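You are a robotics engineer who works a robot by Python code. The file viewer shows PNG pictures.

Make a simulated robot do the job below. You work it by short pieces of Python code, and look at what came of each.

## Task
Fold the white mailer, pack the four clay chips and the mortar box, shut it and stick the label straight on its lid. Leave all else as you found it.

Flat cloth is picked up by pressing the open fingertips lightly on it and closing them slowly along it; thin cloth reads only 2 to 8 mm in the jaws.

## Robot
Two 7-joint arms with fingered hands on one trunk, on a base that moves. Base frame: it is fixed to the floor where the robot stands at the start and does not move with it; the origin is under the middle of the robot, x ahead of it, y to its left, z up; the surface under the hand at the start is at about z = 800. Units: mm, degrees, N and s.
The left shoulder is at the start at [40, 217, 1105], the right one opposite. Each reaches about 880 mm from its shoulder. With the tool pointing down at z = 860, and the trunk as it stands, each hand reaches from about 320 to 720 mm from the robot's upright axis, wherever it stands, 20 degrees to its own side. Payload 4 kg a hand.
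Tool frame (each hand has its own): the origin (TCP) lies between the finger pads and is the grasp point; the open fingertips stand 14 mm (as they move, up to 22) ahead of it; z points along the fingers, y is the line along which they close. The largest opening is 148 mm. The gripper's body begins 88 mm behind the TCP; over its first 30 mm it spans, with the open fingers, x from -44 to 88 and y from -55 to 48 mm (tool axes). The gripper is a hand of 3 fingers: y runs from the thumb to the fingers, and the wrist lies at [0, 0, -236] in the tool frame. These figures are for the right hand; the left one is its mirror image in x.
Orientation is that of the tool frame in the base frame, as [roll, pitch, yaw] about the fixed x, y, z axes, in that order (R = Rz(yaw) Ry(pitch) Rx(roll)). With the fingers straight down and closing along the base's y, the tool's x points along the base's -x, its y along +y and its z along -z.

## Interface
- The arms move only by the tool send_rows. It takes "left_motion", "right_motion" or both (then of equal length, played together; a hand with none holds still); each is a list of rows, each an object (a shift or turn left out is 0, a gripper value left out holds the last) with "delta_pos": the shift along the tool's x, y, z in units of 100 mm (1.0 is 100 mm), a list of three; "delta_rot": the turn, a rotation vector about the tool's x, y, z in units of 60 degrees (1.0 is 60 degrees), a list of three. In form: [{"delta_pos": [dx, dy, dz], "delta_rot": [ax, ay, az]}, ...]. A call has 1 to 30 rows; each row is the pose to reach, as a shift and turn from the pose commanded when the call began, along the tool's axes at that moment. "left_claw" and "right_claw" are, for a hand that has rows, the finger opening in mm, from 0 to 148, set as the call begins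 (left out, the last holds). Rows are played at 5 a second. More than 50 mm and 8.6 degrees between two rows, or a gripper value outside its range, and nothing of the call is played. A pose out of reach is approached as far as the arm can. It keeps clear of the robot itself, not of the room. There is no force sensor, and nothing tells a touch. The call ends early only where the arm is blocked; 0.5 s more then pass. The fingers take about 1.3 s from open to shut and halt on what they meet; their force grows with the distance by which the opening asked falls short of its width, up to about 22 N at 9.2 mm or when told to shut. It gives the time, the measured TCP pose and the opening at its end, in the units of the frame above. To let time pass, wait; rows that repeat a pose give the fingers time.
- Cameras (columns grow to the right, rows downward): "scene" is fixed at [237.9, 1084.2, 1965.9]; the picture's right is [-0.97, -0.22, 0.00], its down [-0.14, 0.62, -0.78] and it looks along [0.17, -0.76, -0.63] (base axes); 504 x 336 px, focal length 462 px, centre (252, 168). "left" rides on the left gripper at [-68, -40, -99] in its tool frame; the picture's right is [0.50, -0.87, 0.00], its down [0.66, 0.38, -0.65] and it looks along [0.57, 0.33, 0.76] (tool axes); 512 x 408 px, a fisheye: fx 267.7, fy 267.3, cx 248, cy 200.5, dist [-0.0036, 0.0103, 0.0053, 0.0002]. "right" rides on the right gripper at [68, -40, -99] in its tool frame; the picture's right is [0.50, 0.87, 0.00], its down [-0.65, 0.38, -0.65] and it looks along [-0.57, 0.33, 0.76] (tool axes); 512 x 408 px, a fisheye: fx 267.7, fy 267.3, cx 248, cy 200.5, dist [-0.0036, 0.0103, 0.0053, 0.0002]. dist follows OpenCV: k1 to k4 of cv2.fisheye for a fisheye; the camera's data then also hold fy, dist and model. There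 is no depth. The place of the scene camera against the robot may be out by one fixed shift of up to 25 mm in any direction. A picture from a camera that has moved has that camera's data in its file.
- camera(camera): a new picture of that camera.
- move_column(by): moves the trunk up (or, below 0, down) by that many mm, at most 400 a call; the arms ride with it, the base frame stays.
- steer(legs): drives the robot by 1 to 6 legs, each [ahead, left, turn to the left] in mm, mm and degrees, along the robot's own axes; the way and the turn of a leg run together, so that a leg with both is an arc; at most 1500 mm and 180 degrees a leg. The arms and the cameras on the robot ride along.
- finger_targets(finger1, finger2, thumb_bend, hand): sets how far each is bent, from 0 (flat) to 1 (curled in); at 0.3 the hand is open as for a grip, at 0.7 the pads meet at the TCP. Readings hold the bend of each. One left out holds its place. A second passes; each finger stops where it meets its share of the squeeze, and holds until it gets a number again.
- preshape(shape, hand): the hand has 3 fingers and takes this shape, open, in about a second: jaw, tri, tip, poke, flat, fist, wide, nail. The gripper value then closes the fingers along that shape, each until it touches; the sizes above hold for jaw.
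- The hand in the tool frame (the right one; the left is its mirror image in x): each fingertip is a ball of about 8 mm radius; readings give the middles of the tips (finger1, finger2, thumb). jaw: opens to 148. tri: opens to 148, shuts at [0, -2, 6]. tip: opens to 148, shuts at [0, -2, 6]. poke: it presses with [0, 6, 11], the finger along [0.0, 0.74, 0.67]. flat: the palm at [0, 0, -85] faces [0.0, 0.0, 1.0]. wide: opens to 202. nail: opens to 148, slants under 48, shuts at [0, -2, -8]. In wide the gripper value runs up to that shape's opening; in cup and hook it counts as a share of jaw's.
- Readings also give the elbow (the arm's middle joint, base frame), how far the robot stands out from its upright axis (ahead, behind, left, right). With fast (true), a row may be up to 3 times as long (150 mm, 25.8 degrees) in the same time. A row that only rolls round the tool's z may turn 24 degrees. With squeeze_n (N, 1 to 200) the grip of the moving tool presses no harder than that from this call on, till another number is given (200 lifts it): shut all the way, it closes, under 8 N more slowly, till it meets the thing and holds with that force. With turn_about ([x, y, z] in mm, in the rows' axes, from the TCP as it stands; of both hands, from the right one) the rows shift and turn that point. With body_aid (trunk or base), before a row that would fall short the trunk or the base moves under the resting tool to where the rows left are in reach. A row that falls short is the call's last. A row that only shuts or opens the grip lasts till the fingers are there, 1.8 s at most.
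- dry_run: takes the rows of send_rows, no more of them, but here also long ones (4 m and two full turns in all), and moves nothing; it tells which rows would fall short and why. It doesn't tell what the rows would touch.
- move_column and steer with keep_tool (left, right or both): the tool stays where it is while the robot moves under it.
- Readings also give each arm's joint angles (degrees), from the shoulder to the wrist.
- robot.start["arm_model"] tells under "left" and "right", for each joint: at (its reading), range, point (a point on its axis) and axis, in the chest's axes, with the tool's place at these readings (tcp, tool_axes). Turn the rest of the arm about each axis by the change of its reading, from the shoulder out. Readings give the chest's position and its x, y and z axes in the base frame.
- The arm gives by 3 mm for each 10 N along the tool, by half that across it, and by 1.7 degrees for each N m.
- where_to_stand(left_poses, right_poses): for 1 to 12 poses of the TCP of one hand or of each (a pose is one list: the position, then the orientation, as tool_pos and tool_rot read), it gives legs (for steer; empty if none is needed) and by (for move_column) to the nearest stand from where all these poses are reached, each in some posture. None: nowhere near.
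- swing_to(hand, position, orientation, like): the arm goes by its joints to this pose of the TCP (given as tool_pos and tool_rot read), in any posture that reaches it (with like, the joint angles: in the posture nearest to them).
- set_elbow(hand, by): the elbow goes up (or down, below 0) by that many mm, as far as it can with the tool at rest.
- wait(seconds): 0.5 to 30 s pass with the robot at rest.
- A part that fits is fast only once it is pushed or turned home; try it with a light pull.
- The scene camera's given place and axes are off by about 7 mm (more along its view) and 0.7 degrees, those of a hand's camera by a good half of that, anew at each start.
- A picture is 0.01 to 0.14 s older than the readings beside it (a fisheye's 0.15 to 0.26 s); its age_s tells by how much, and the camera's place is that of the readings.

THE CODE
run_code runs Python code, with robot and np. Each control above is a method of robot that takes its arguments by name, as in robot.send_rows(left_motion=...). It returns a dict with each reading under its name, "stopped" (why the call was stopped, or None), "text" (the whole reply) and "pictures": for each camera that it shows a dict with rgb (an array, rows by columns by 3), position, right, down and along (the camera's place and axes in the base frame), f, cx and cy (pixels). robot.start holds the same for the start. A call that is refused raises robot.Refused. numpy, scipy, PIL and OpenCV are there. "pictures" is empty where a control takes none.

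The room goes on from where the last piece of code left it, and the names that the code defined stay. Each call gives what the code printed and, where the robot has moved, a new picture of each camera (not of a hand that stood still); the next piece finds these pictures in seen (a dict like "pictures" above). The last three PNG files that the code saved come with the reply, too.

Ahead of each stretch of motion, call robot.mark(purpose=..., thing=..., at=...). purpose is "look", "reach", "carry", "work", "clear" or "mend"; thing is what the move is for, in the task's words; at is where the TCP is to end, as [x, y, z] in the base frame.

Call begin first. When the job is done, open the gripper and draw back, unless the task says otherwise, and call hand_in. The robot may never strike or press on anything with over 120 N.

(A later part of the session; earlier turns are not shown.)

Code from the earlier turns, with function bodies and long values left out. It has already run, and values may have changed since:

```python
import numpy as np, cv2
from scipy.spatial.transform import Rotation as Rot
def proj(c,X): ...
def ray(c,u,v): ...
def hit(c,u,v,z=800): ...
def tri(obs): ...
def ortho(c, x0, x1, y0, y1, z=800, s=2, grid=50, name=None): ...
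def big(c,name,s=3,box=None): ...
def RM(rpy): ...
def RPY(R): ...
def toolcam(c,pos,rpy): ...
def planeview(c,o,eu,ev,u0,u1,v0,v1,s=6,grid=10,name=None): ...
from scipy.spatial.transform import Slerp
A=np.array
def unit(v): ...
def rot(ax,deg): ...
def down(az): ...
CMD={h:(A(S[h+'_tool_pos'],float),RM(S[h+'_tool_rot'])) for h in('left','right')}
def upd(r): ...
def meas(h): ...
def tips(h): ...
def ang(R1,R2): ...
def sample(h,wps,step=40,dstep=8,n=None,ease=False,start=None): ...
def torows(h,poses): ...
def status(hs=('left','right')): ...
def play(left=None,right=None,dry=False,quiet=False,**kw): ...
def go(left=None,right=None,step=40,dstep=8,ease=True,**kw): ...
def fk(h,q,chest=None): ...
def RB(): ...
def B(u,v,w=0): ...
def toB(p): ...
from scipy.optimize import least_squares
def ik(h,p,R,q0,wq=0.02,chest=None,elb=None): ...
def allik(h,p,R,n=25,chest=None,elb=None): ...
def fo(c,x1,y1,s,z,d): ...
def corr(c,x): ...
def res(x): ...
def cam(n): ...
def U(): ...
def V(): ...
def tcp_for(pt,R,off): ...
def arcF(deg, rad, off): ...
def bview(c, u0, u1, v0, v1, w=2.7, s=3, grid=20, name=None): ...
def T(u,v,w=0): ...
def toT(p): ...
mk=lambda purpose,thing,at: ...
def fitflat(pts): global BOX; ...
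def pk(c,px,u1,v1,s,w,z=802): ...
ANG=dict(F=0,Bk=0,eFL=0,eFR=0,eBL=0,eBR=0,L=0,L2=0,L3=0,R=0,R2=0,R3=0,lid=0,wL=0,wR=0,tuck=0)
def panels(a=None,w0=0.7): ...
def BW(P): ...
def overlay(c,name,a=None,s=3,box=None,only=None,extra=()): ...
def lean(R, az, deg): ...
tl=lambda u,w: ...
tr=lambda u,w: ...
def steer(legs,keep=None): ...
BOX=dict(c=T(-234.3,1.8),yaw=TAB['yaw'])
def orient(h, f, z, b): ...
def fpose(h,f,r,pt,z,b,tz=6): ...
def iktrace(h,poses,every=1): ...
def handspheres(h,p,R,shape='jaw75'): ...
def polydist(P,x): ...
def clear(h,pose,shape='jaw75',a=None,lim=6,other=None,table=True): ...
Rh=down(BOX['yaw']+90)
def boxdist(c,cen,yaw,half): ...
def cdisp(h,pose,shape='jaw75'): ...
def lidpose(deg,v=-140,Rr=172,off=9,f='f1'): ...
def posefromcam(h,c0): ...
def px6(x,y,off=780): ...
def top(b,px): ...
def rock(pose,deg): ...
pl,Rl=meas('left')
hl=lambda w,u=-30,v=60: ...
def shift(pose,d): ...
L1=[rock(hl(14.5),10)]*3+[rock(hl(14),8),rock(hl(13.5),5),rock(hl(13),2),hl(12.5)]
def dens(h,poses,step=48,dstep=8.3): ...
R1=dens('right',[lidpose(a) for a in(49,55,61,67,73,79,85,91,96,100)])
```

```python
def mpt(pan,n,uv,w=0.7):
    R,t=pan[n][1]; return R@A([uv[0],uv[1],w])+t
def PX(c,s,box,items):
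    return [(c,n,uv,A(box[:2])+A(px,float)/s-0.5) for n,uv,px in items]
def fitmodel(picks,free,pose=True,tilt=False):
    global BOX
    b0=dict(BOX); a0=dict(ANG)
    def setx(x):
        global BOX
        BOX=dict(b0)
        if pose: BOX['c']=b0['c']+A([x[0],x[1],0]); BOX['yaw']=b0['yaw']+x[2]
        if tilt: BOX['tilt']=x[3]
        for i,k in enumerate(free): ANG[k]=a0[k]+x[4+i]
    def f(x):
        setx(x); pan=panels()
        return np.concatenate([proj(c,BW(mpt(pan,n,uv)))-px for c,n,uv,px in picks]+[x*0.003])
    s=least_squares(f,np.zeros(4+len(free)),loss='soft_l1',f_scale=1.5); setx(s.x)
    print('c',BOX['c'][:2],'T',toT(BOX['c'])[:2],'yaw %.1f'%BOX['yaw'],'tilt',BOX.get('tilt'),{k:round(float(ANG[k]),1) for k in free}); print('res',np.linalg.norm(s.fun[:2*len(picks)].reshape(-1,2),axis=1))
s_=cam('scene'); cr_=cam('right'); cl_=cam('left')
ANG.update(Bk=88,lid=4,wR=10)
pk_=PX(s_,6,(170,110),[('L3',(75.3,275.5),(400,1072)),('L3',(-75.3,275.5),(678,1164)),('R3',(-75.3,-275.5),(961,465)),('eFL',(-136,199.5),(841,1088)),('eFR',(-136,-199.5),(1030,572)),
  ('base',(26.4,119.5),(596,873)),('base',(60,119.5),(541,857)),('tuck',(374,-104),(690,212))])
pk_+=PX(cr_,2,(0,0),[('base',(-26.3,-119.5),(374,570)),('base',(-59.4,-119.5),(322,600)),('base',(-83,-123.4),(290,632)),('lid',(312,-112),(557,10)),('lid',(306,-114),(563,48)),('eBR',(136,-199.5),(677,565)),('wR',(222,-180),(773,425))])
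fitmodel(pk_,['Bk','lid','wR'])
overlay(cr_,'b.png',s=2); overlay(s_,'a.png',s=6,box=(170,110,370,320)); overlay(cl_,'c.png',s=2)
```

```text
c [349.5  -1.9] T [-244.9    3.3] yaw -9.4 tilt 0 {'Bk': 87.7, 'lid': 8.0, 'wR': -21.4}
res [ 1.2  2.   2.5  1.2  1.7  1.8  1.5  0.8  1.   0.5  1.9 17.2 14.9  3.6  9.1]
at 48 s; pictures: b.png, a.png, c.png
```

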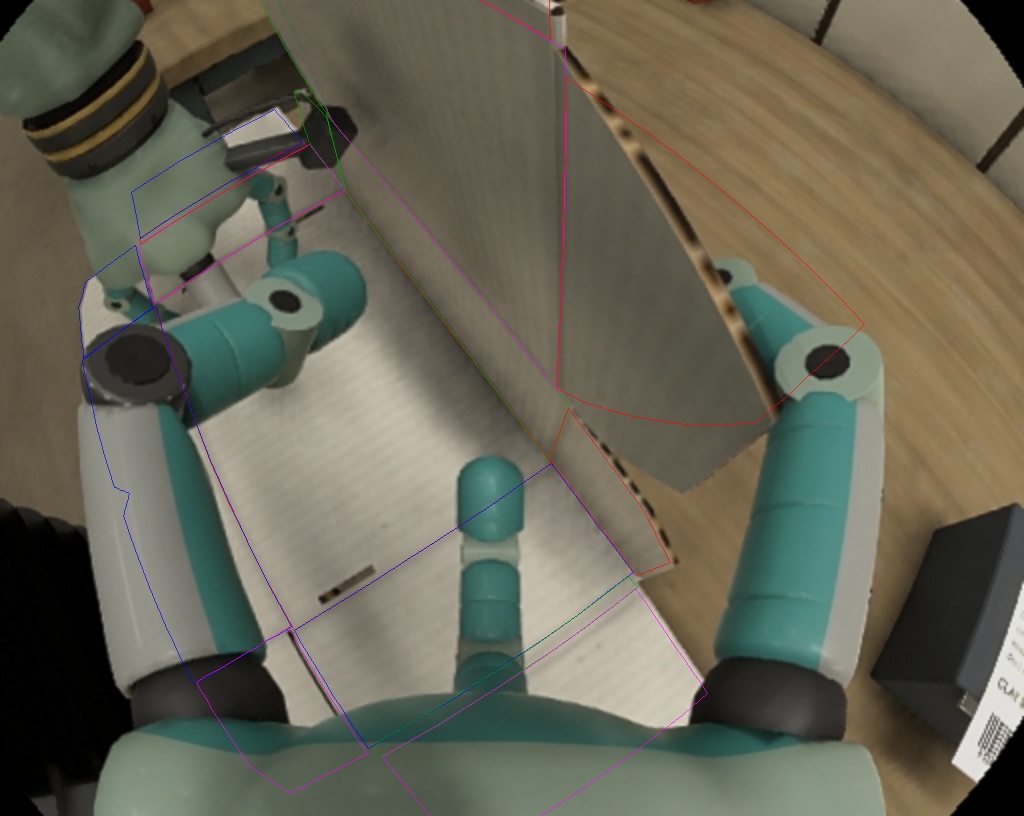

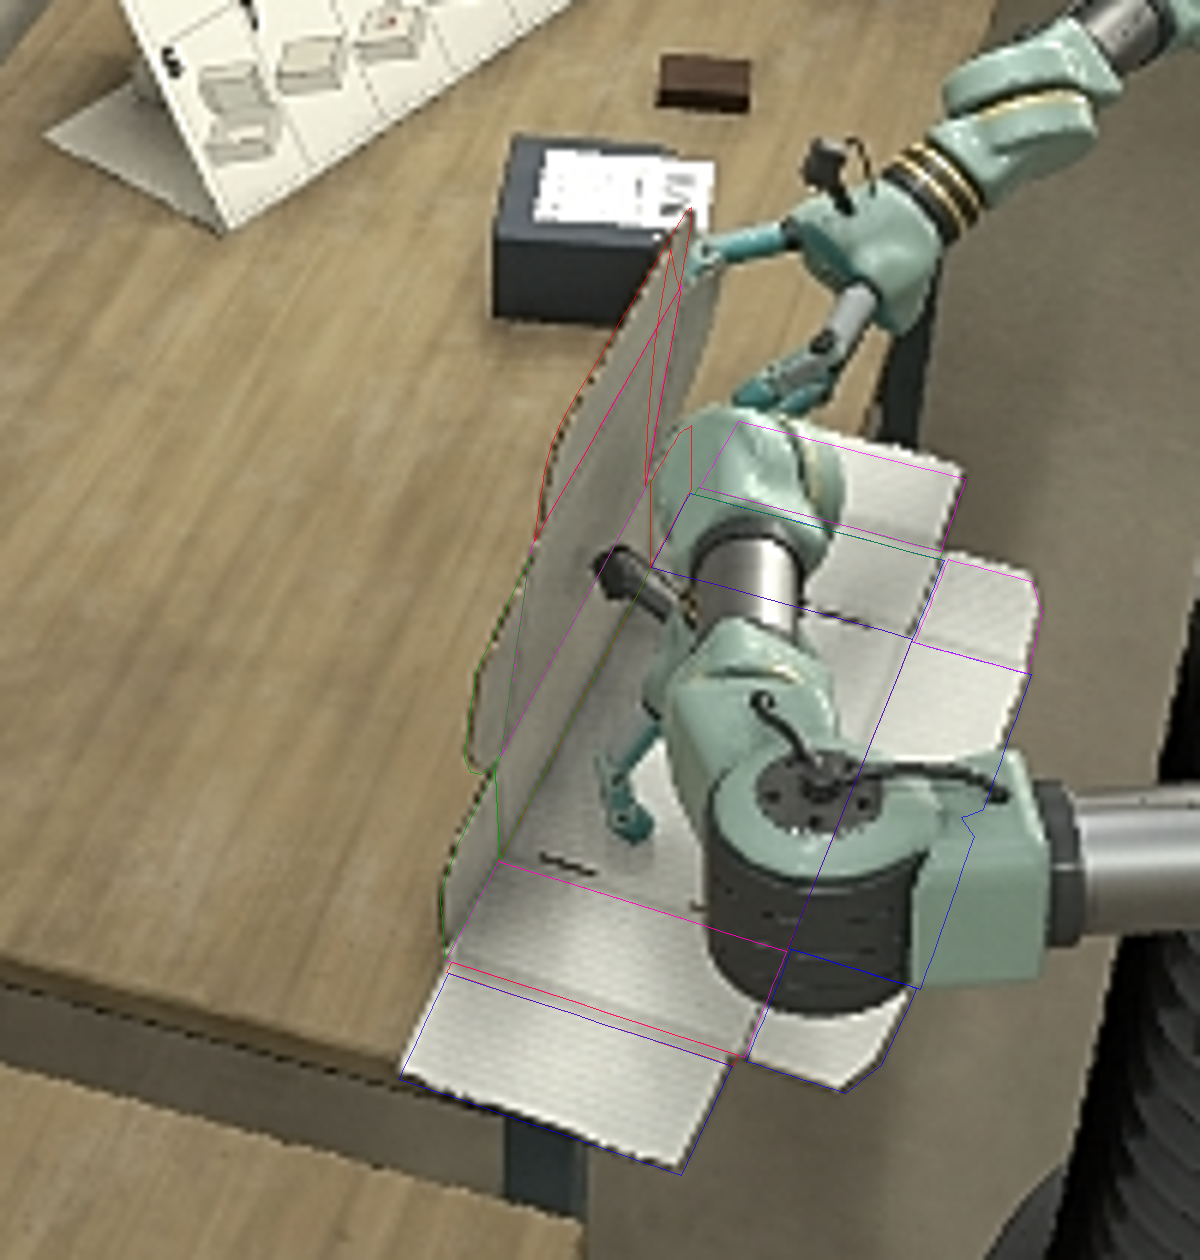

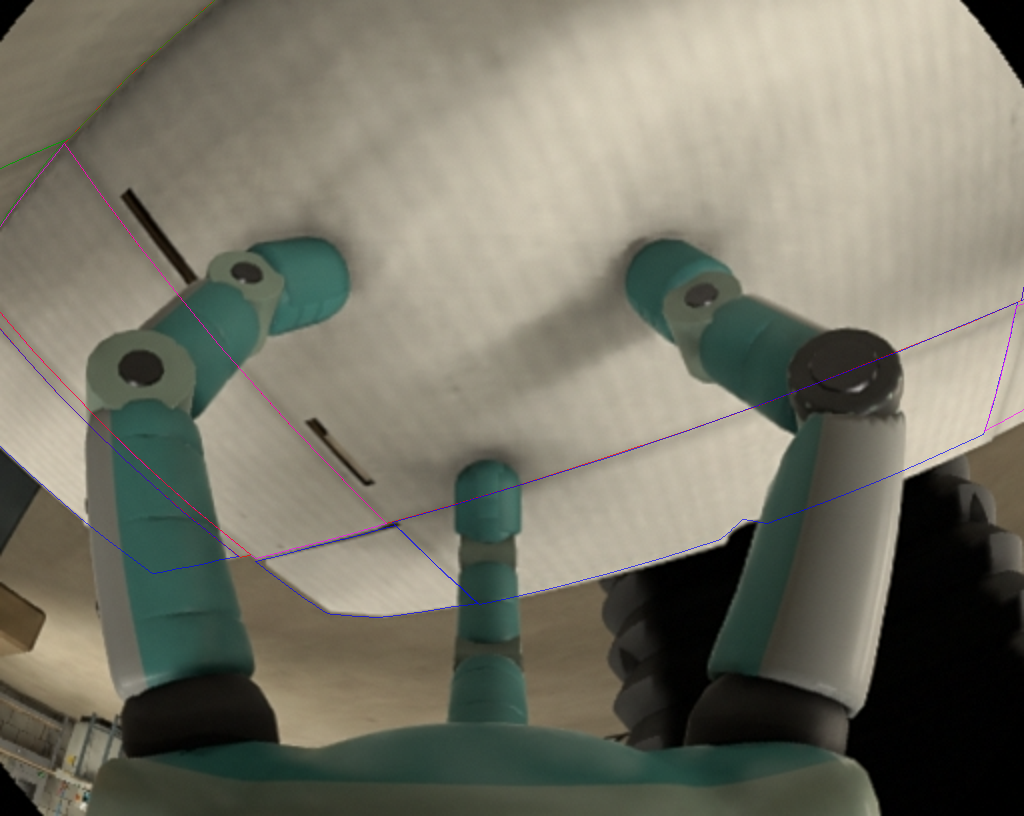

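```python
ANG['wR']=12
def frontpose(deg,v=-100,Rr=57,off=9.5,f='f2',z=(0.12,0.9,-0.42)):
    a=np.radians(deg); e=A([-np.cos(a),0,np.sin(a)]); n=A([np.sin(a),0,np.cos(a)])
    bb=np.radians(min(deg*0.85,90))
    return fpose('right',f,42,A([-82,v,0.7])+Rr*e-off*n,z,(-np.sin(bb),0,-np.cos(bb)),tz=4)
print(toB(tips('right')))
p,R=CMD['right']
pre=frontpose(0,v=-225,off=17)
mid=(pre[0]+A([70,-10,90]),Slerp([0,1],Rot.from_matrix([R,pre[1]]))(0.7).as_matrix())
wp=[(p+22*U()-18*V(),R),(p+28*U()-70*V()+A([0,0,8]),R),mid,pre]
print(ang(R,pre[1]))
R1=sample('right',wp,step=28,ease=True)
Rh2=down(BOX['yaw']+180); hold2=(B(-15,15,15),Rh2); lo=handspheres('left',*hold2,'jaw148')
for i,q in enumerate(R1): print(i,clear('right',q,a=dict(Bk=76,lid=0),lim=8),cdisp('right',q))
pth=R1+[frontpose(0,v=-160,off=15),frontpose(0)]+[frontpose(a) for a in range(15,120,15)]
iktrace('right',pth,2)
for a in(0,20,40,60,80,95,110): print(a,'R',clear('right',frontpose(a),a=dict(F=a,Bk=76,lid=0),other=lo),'| L',clear('left',hold2,'jaw148',a=dict(F=a,Bk=76,lid=0),lim=1))
r=play(right=pth,dry=True)
```

```text
[[  79.3 -137.7  175.4]
 [  33.1 -140.5  119.2]
 [  20.   -96.   177. ]]
27.12769510729647
0  (183, 'palm')
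1 f1tip/wR:-5 f12/wR:-5 f11/wR:5 (165, 'palm')
2 f1tip/wR:6 (154, 'palm')
3  (152, 'palm')
4  (159, 'palm')
5  (168, 'palm')
6  (177, 'f11')
7  (187, 'f11')
8  (201, 'f11')
9  (207, 'f11')
10  (215, 'f11')
11  (226, 'f11')
12  (240, 'f11')
13  (245, 'f11')
0 e0.0 [  69.1   65.8  -74.   128.9 -134.9   38.5  -39.8] elb [  80.3 -528.4 1052.4] wr [ -62.4 -310.   261.7]
2 e0.1 [  71.5   72.2  -75.9  124.3 -115.6   31.8  -55.7] elb [  47.6 -545.9 1070.1] wr [ -48.1 -357.6  267.8]
4 e0.1 [ 69.1  77.9 -77.3 126.7 -99.1  26.5 -72.8] elb [  13.9 -558.2 1075.9] wr [ -68.9 -384.1  254.6]
6 e0.1 [ 63.7  82.6 -77.4 130.2 -80.7  23.2 -94.9] elb [ -15.9 -565.8 1079.6] wr [ -96.5 -400.4  234.9]
8 e0.1 [  57.5   86.7  -77.4  132.9  -61.4   23.1 -120.8] elb [ -40.9 -570.4 1085.7] wr [-122.9 -414.   215.3]
10 e0.1 [  49.7   86.9  -79.8  132.8  -48.1   20.7 -142.3] elb [ -46.1 -570.6 1079.7] wr [-142.5 -418.8  173.6]
12 e0.1 [  41.    85.7  -80.8  131.2  -36.1   20.4 -163.7] elb [ -46.2 -569.5 1067.7] wr [-161.6 -422.4  131. ]
14 e0.4 [  72.4   74.5 -116.8  135.8  -31.4    1.9 -157.6] elb [  26.5 -552.  1057.3] wr [-165.4 -358.4  123.9]
16 e0.0 [  80.9   62.9 -122.1  139.   -12.3  -12.6 -148.2] elb [  97.  -520.6 1061.9] wr [-156.2 -299.9  143.9]
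18 e0.0 [  87.1   63.9 -122.3  136.3    2.3   -6.6 -135. ] elb [  95.5 -523.7 1082.2] wr [-129.6 -305.6  164.3]
20 e0.0 [  92.9   62.9 -125.5  130.5   14.1    0.9 -123.5] elb [ 101.8 -520.9 1099.6] wr [ -96.6 -312.6  171.1]
22 e0.0 [  95.9   60.1 -129.9  122.9   23.3    8.9 -112.4] elb [ 115.7 -512.1 1109.3] wr [ -63.5 -319.9  161.4]
0 R f20/eFR:-11 f21/eFR:1 f2tip/F:4 f21/F:4 f22/F:4 f22/eFR:4 | L f1tip/base:-1 f2tip/base:-1 thtip/base:-1
20 R f20/eFR:-5 f2tip/F:4 f22/F:4 f21/eFR:4 f21/F:5 f22/eFR:6 | L f1tip/base:-1 f2tip/base:-1 thtip/base:-1
40 R f2tip/F:3 f20/eFR:4 f22/F:4 | L f1tip/base:-1 f2tip/base:-1 thtip/base:-1
60 R f2tip/F:3 f22/F:5 | L f1tip/base:-1 f2tip/base:-1 thtip/base:-1
80 R f2tip/F:3 f22/F:5 | L f1tip/base:-1 f2tip/base:-1 thtip/base:-1
95 R f2tip/F:3 f22/F:6 | L f1tip/base:-1 f2tip/base:-1 thtip/base:-1
110 R f2tip/F:2 f22/F:6 | L f1tip/base:-1 f2tip/base:-1 thtip/base:-1 f21/F:1 f11/F:1
every row is in reach
right fingertips at the last pose, as now bent (base frame): [[315.0, -121.0, 830.0], [256.0, -89.0, 859.0], [319.0, -90.0, 896.0]]
at 48 s; pictures: scene
```

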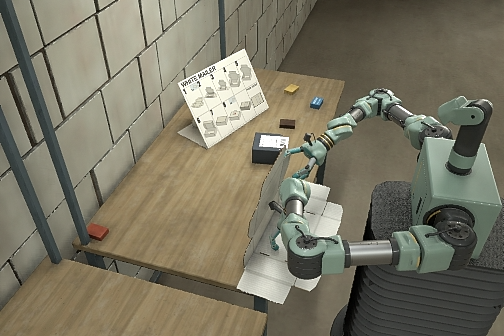

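```python
def frontpose(deg,v=-100,Rr=57,off=9.5,f='f2',z=(-0.15,0.88,-0.45)):
    a=np.radians(deg); e=A([-np.cos(a),0,np.sin(a)]); n=A([np.sin(a),0,np.cos(a)])
    bb=np.radians(min(deg*0.85,90))
    return fpose('right',f,42,A([-82,v,0.7])+Rr*e-off*n,z,(-np.sin(bb),0,-np.cos(bb)),tz=4)
pre=frontpose(0,v=-222,off=18)
mid=(pre[0]+A([70,-10,90]),Slerp([0,1],Rot.from_matrix([R,pre[1]]))(0.7).as_matrix())
wp=[(p+24*U()-15*V(),R),(p+30*U()-70*V()+A([0,0,8]),R),mid,pre]
R1=sample('right',wp,step=28,ease=True)
for i,q in enumerate(R1): print(i,clear('right',q,a=dict(Bk=76,lid=0),lim=8),end='; ')
pth=R1+[frontpose(0,v=-160,off=15),frontpose(0)]+[frontpose(a) for a in range(15,120,15)]
iktrace('right',pth,3)
for a in(0,20,40,80,110): print(a,'R',clear('right',frontpose(a),a=dict(F=a,Bk=76,lid=0),other=lo))
r=play(right=pth,dry=True)
if 'every row' in r['text']:
    mk('reach','white mailer (front wall)',pre[0])
    r=play(right=R1); print(toB(tips('right')))
    s_=cam('scene'); overlay(s_,'a.png',dict(Bk=75,lid=0),s=6,box=(170,110,370,320)); cr_=cam('right'); overlay(cr_,'b.png',dict(Bk=75,lid=0),s=2)
```

```text
0 ; 1 f1tip/wR:-7 f12/wR:-6 f11/wR:3; 2 f1tip/wR:5; 3 ; 4 ; 5 ; 6 ; 7 ; 8 ; 9 ; 10 ; 11 ; 12 ; 13 ; 0 e0.0 [  69.2   65.5  -74.1  128.6 -134.9   38.6  -39.9] elb [  82.2 -527.3 1052. ] wr [ -60.8 -308.6  261.7]
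3 e0.1 [  70.9   74.8  -76.2  123.4 -103.1   29.6  -68.6] elb [  32.2 -552.1 1073.7] wr [ -49.2 -376.2  265.1]
6 e0.1 [  60.8   80.2  -71.9  125.   -67.7   33.  -115. ] elb [  -3.7 -562.4 1071.5] wr [ -71.2 -404.7  237.8]
9 e0.0 [  52.9   82.2  -72.   125.4  -54.6   41.9 -144.3] elb [ -19.  -565.3 1067.6] wr [ -88.3 -416.1  200.6]
12 e0.0 [  44.9   79.8  -76.   122.9  -53.    45.3 -162.2] elb [ -15.8 -561.6 1046.3] wr [-104.1 -414.9  136.6]
15 e0.1 [  55.1   62.4  -85.2  129.3  -79.9   30.6 -121.7] elb [  75.1 -516.8  997.6] wr [-106.1 -292.4  136.4]
18 e0.0 [ 63.3  61.6 -85.5 124.9 -70.9  35.6 -83.7] elb [  92.5 -514.2 1019.9] wr [ -67.1 -292.5  169.5]
21 e0.0 [ 67.6  59.4 -87.1 113.9 -59.9  42.2 -58.4] elb [ 109.5 -505.9 1028.4] wr [ -15.  -301.4  170.7]
22 e0.0 [ 68.2  58.3 -88.1 109.7 -56.9  44.3 -51.6] elb [ 115.2 -501.9 1027.8] wr [   1.  -305.1  163.6]
0 R f20/eFR:-9 f21/eFR:-1 f21/F:3 f22/F:3 f22/eFR:3 f2tip/F:4
20 R f20/eFR:-7 f21/eFR:-3 f21/F:2 f22/F:3 f22/eFR:3 f2tip/F:4
40 R f20/eFR:-9 f21/eFR:-1 f21/F:3 f22/F:3 f22/eFR:3 f2tip/F:4 f1tip/o_f21:13 f12/o_f21:16
80 R f2tip/F:3 f22/F:4 f20/eFR:6
110 R f2tip/F:3 f22/F:5
every row is in reach
right fingertips at the last pose, as now bent (base frame): [[317.0, -107.0, 823.0], [256.0, -89.0, 860.0], [322.0, -74.0, 888.0]]
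["right joints allow a turn about the tool's z of: [360.0, -10.0]"]
right pos [ 174.3 -184.5  823.9] err [-1.7 -1.7  1.9] angerr 0.5 open 68.5 bend [0.52, 0.52, 0.49] q [48.3, 80.4, -81.2, 123.5, -52.2, 45.3, -164.5] elb [-15.6, -560.9, 1053.9]
[[-110.  -190.4   40.3]
 [-140.9 -224.7  -16. ]
 [-181.6 -201.7   41.5]]
at 53 s; pictures: scene, right, a.png, b.png
```

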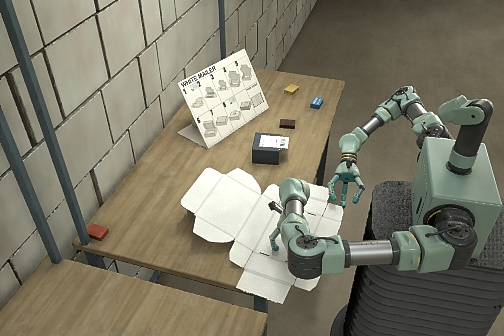

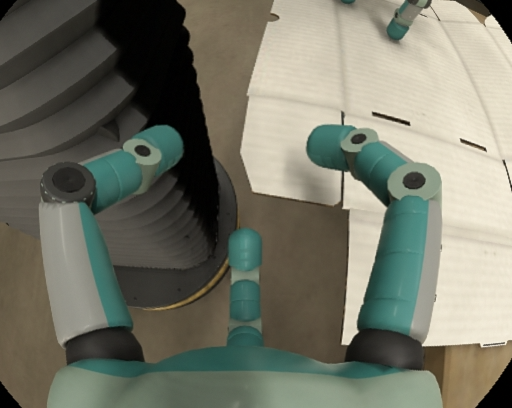

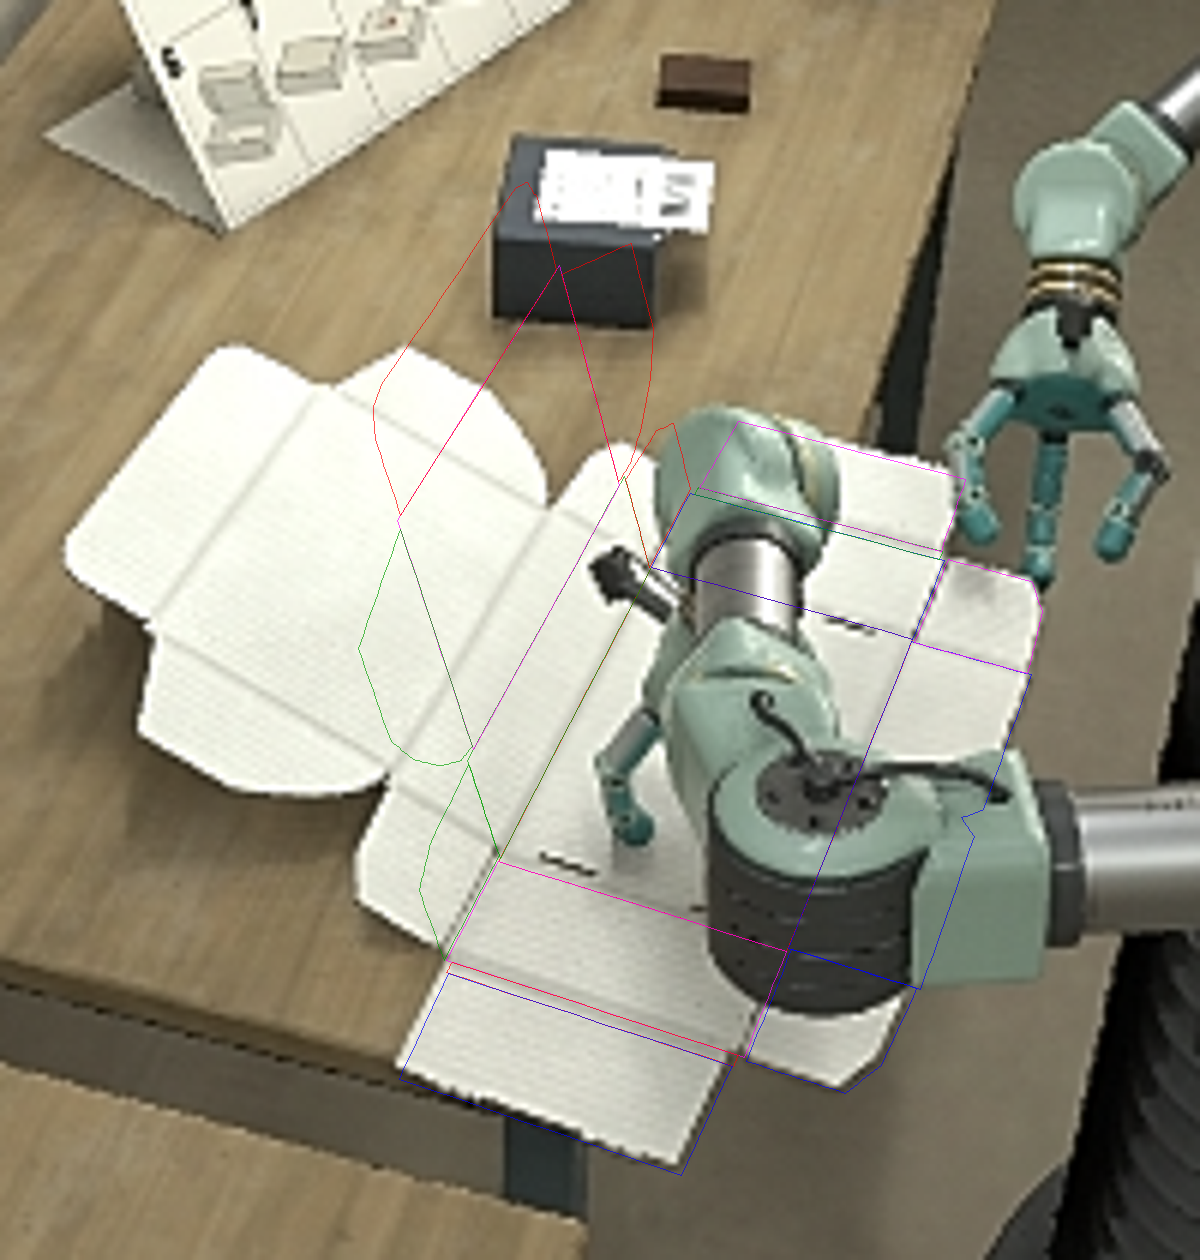

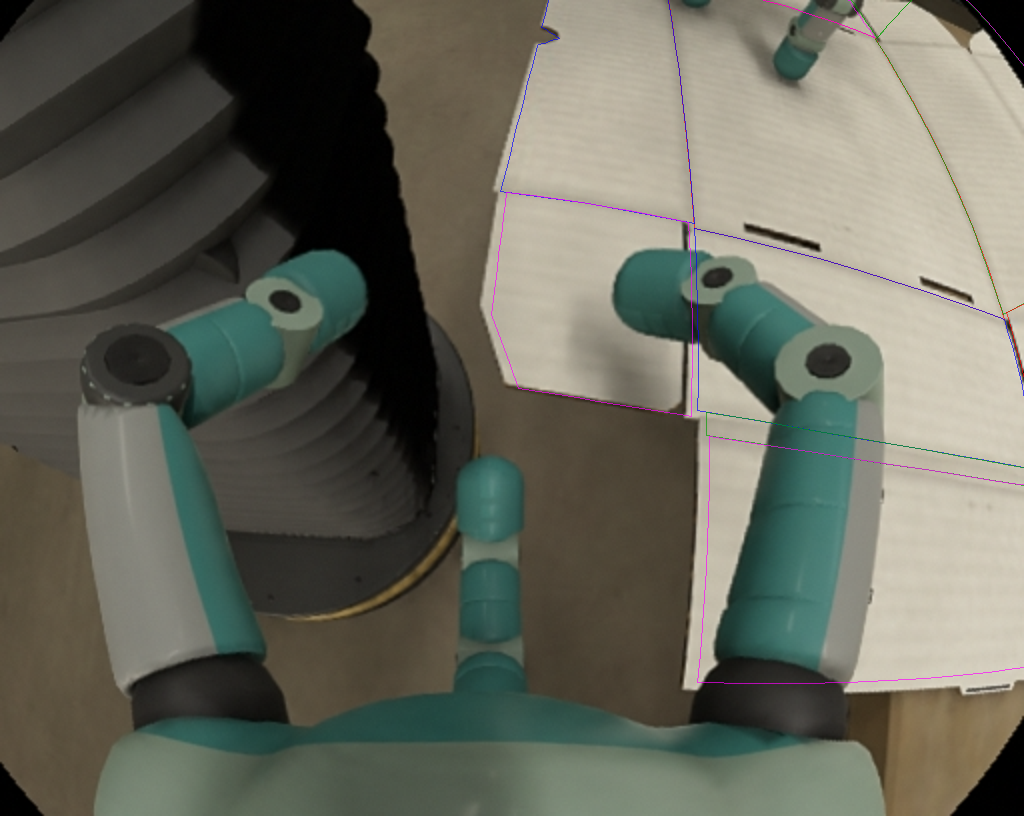

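```python
ANG.update(Bk=22,lid=0,wR=0)
pk_=PX(s_,6,(170,110),[('L3',(75.3,275.5),(395,1068)),('L3',(-75.3,275.5),(678,1164)),('eFL',(-136,199.5),(841,1088)),('eFR',(-136,-199.5),(1030,574)),
  ('base',(26.4,119.5),(596,873)),('base',(60,119.5),(541,857)),('wL',(284,180),(139,732)),('wR',(284,-180),(408,347)),('lid',(309,-114),(330,386)),('lid',(309,114),(153,630)),
  ('lid',(155,116),(388,777)),('lid',(155,-116),(548,510)),('eBL',(136,199.5),(356,897))])
pk_+=PX(cr_,2,(0,0),[('base',(-26.3,-119.5),(819,247)),('base',(-59.4,-119.5),(745,228)),('base',(-83,-123.4),(686,224)),('F',(-154,-123),(494,190)),('R3',(-75.3,-275.5),(683,688)),('base',(26.4,-119.5),(921,281)),('base',(60,-119.5),(972,299)),('eFR',(-136,-199.5),(505,383))])
fitmodel(pk_,['Bk','lid','wR'])
s2=cam('scene'); print(np.abs(s2['rgb'].astype(int)-s_['rgb'])[150:260,170:280].mean())
overlay(s2,'a.png',s=6,box=(170,110,370,320))
ortho(s2,250,1050,-1350,-300,s=1.4,name='b.png',z=815)
```

```text
c [348.8  -3.1] T [-245.4    2. ] yaw -10.2 tilt 0 {'Bk': 23.1, 'lid': -2.3, 'wR': -3.2}
res [0.8 1.5 0.8 2.  1.3 0.9 0.8 0.1 0.2 0.2 0.7 0.3 1.  1.7 1.1 0.1 0.6 2.9 1.6 1.4 1.8]
0.8329201101928375
at 53 s; pictures: a.png, b.png
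```

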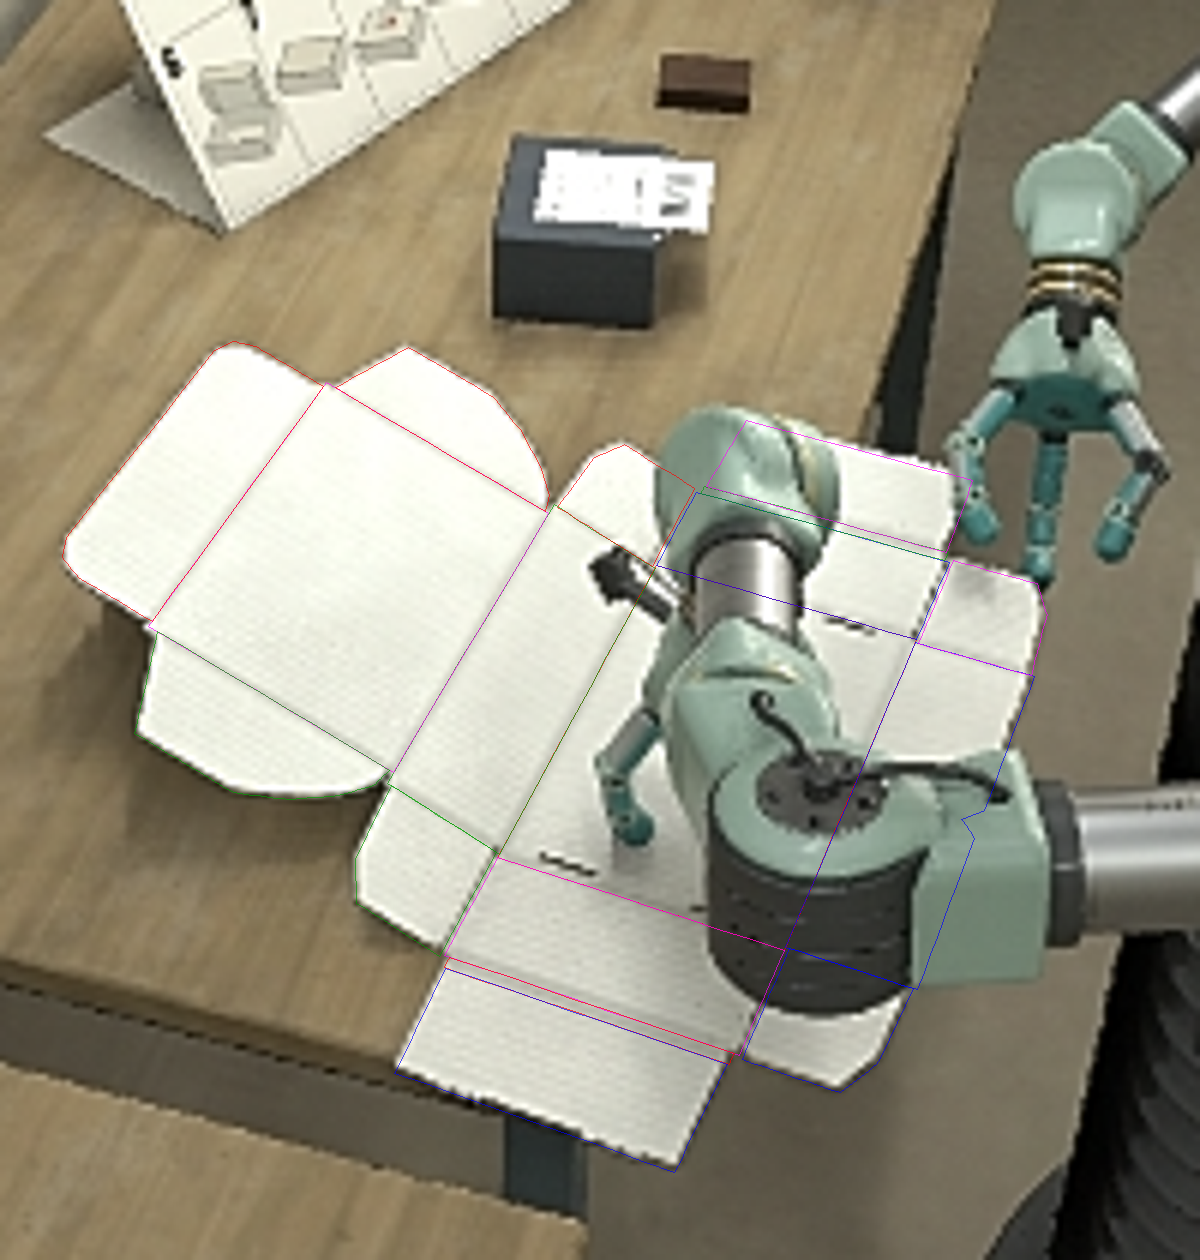

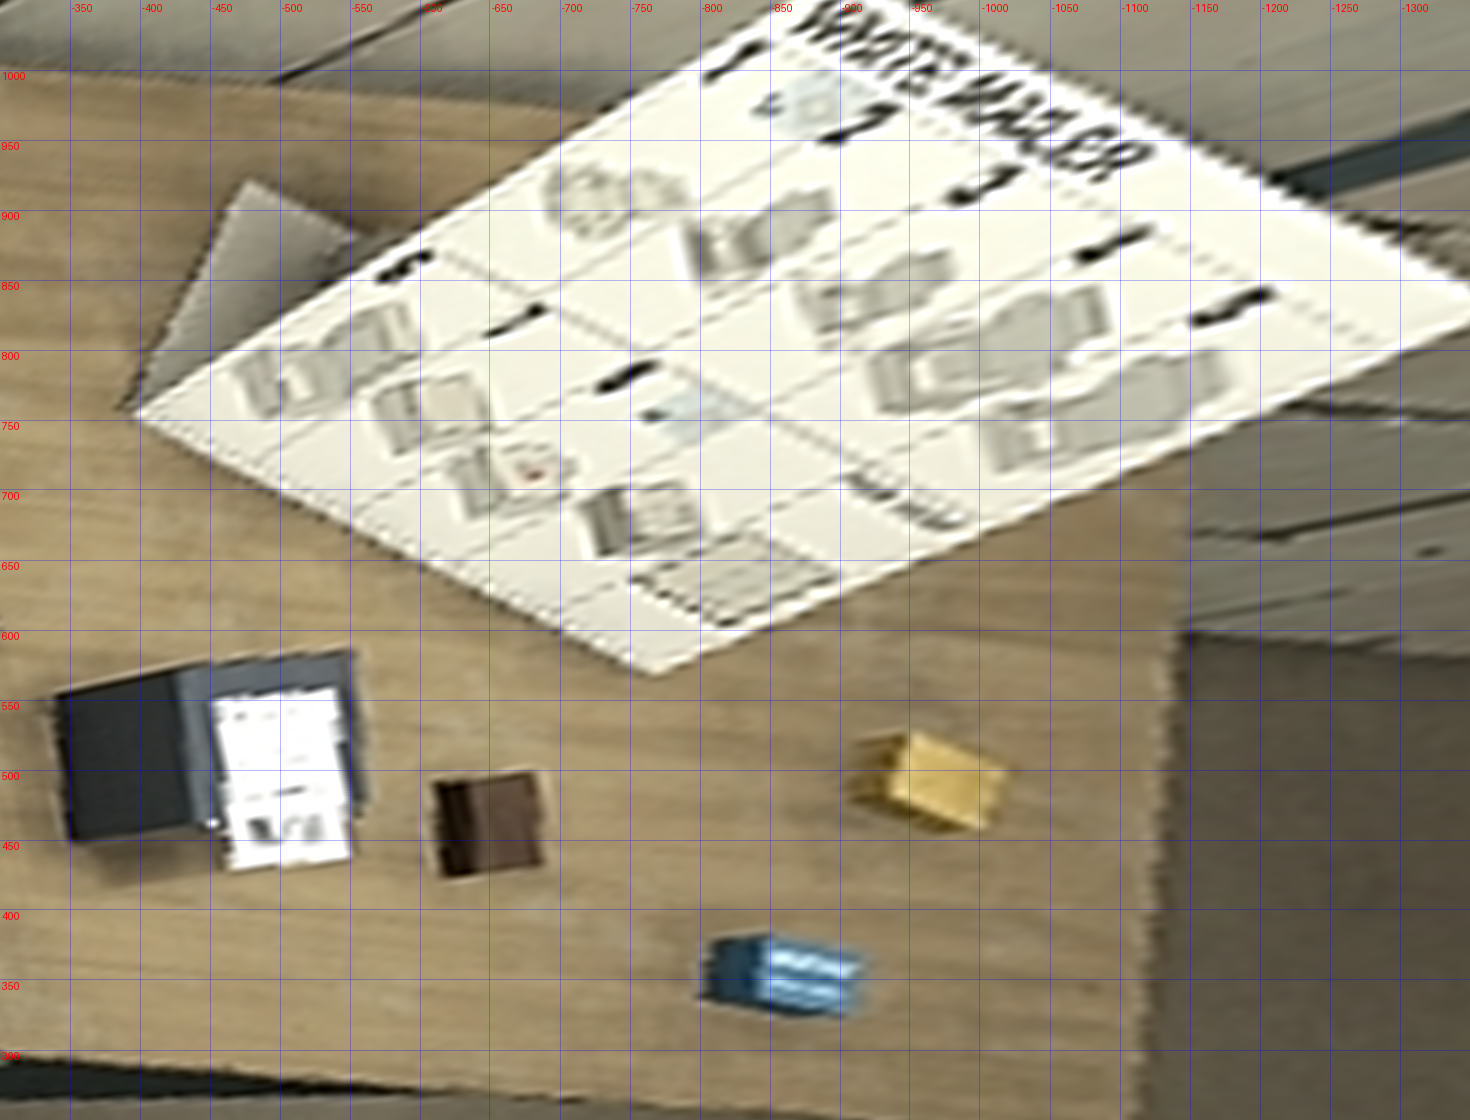

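```python
CMD['right']=meas('right')
zR=(-0.15,0.88,-0.45)
def earFR(deg,rad=58,off=9.8,u=-124):
    a=np.radians(deg); e=A([0,-np.cos(a),np.sin(a)]); n=A([0,np.sin(a),np.cos(a)])
    return fpose('right','f2',42,A([u,-122.5,0.7])+rad*e-off*n,zR,(0,0,-1),tz=4)
for a in(0,30,60,90,130,170): print(a,clear('right',earFR(a),a=dict(eFR=a),other=handspheres('left',*meas('left')),lim=4))
R1=[earFR(0,rad=85,off=16),earFR(0,rad=64,off=13)]+[earFR(a) for a in(8,25,45,65,85,105,125,143,158,168,172)]
R2=[earFR(a) for a in(160,140,115)]+[earFR(90,rad=62),earFR(70,rad=70),earFR(55,rad=85,off=14)]
r=play(right=R1+R2,dry=True)
if 'every row' in r['text']:
    mk('work','white mailer (break the crease of the right front ear)',R1[-1][0])
    r=play(right=dens('right',R1)); print(toB(tips('right')))
    cr_=cam('right'); overlay(cr_,'a.png',dict(eFR=168),s=2)
```

```text
0 f22/eFR:4 f2tip/eFR:4
30 f2tip/eFR:3
60 f2tip/eFR:2
90 f2tip/eFR:-0
130 f2tip/eFR:-2 f22/eFR:2
170 f2tip/eFR:-3 f22/eFR:-2 f21/eFR:2
every row is in reach
right fingertips at the last pose, as now bent (base frame): [[231.0, -133.0, 918.0], [194.0, -161.0, 862.0], [158.0, -132.0, 918.0]]
["right joints allow a turn about the tool's z of: [360.0, -60.0]"]
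right pos [214.7 -32.6 857.6] err [-0.5 -1.4 -0.2] angerr 0.3 open 68.6 bend [0.52, 0.53, 0.49] q [64.8, 57.9, -90.5, 131.1, -88.5, 27.5, -104.4] elb [114.1, -499.3, 1015.3]
[[ -93.8  -34.5   74.1]
 [-123.1  -67.3   19.2]
 [-165.4  -45.6   75. ]]
at 56 s; pictures: scene, right, a.png
```

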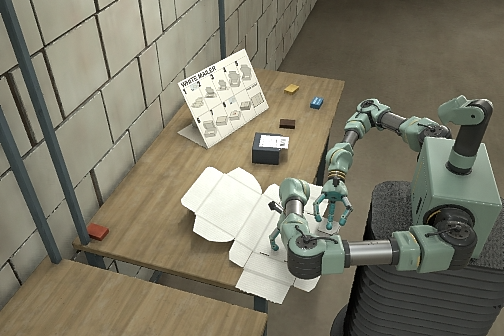

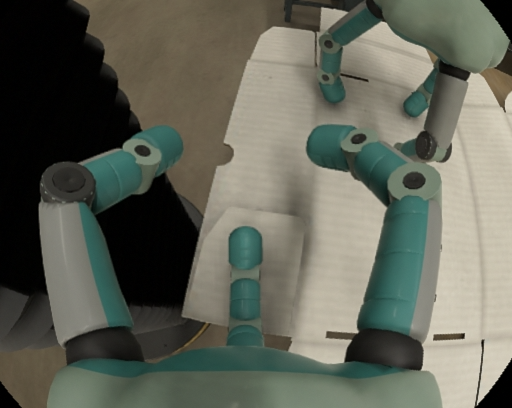

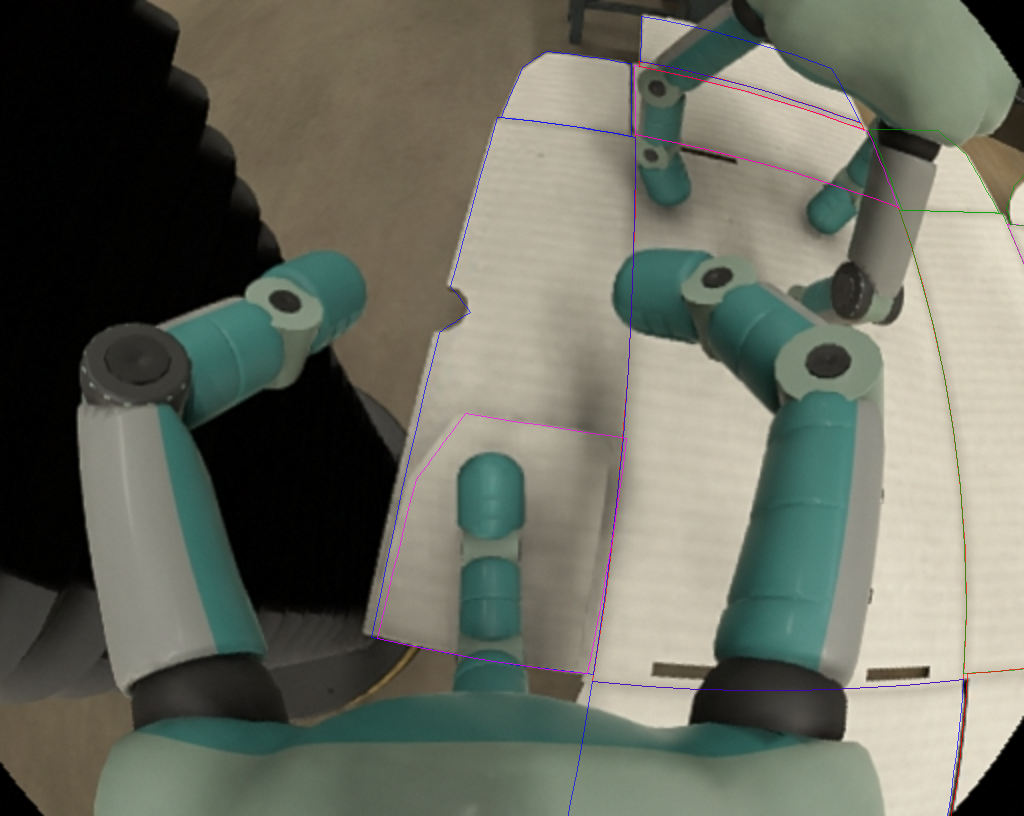

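```python
R2=[earFR(a) for a in(160,140,118)]+[earFR(95,rad=60),earFR(72,rad=66),earFR(52,rad=76,off=14),earFR(40,rad=92,off=16)]
mk('clear','white mailer (right front ear)',R2[-1][0])
r=play(right=dens('right',R2)); print(toB(tips('right')))
cr_=cam('right'); overlay(cr_,'a.png',dict(eFR=85),s=2); s_=cam('scene'); overlay(s_,'b.png',dict(eFR=85),s=8,box=(270,160,370,280))
```

```text
["right joints allow a turn about the tool's z of: [330.0, -20.0]"]
right pos [ 191.2 -166.1  888.5] err [ 0.3 -0.3  1.6] angerr 0.1 open 68.6 bend [0.52, 0.52, 0.49] q [56.5, 80.7, -77.7, 129.2, -56.5, 45.8, -148.7] elb [-9.2, -561.9, 1066.4]
[[ -93.3 -170.2  105.2]
 [-123.7 -203.9   48.9]
 [-164.9 -181.2  105.9]]
at 58 s; pictures: scene, right, a.png, b.png
```

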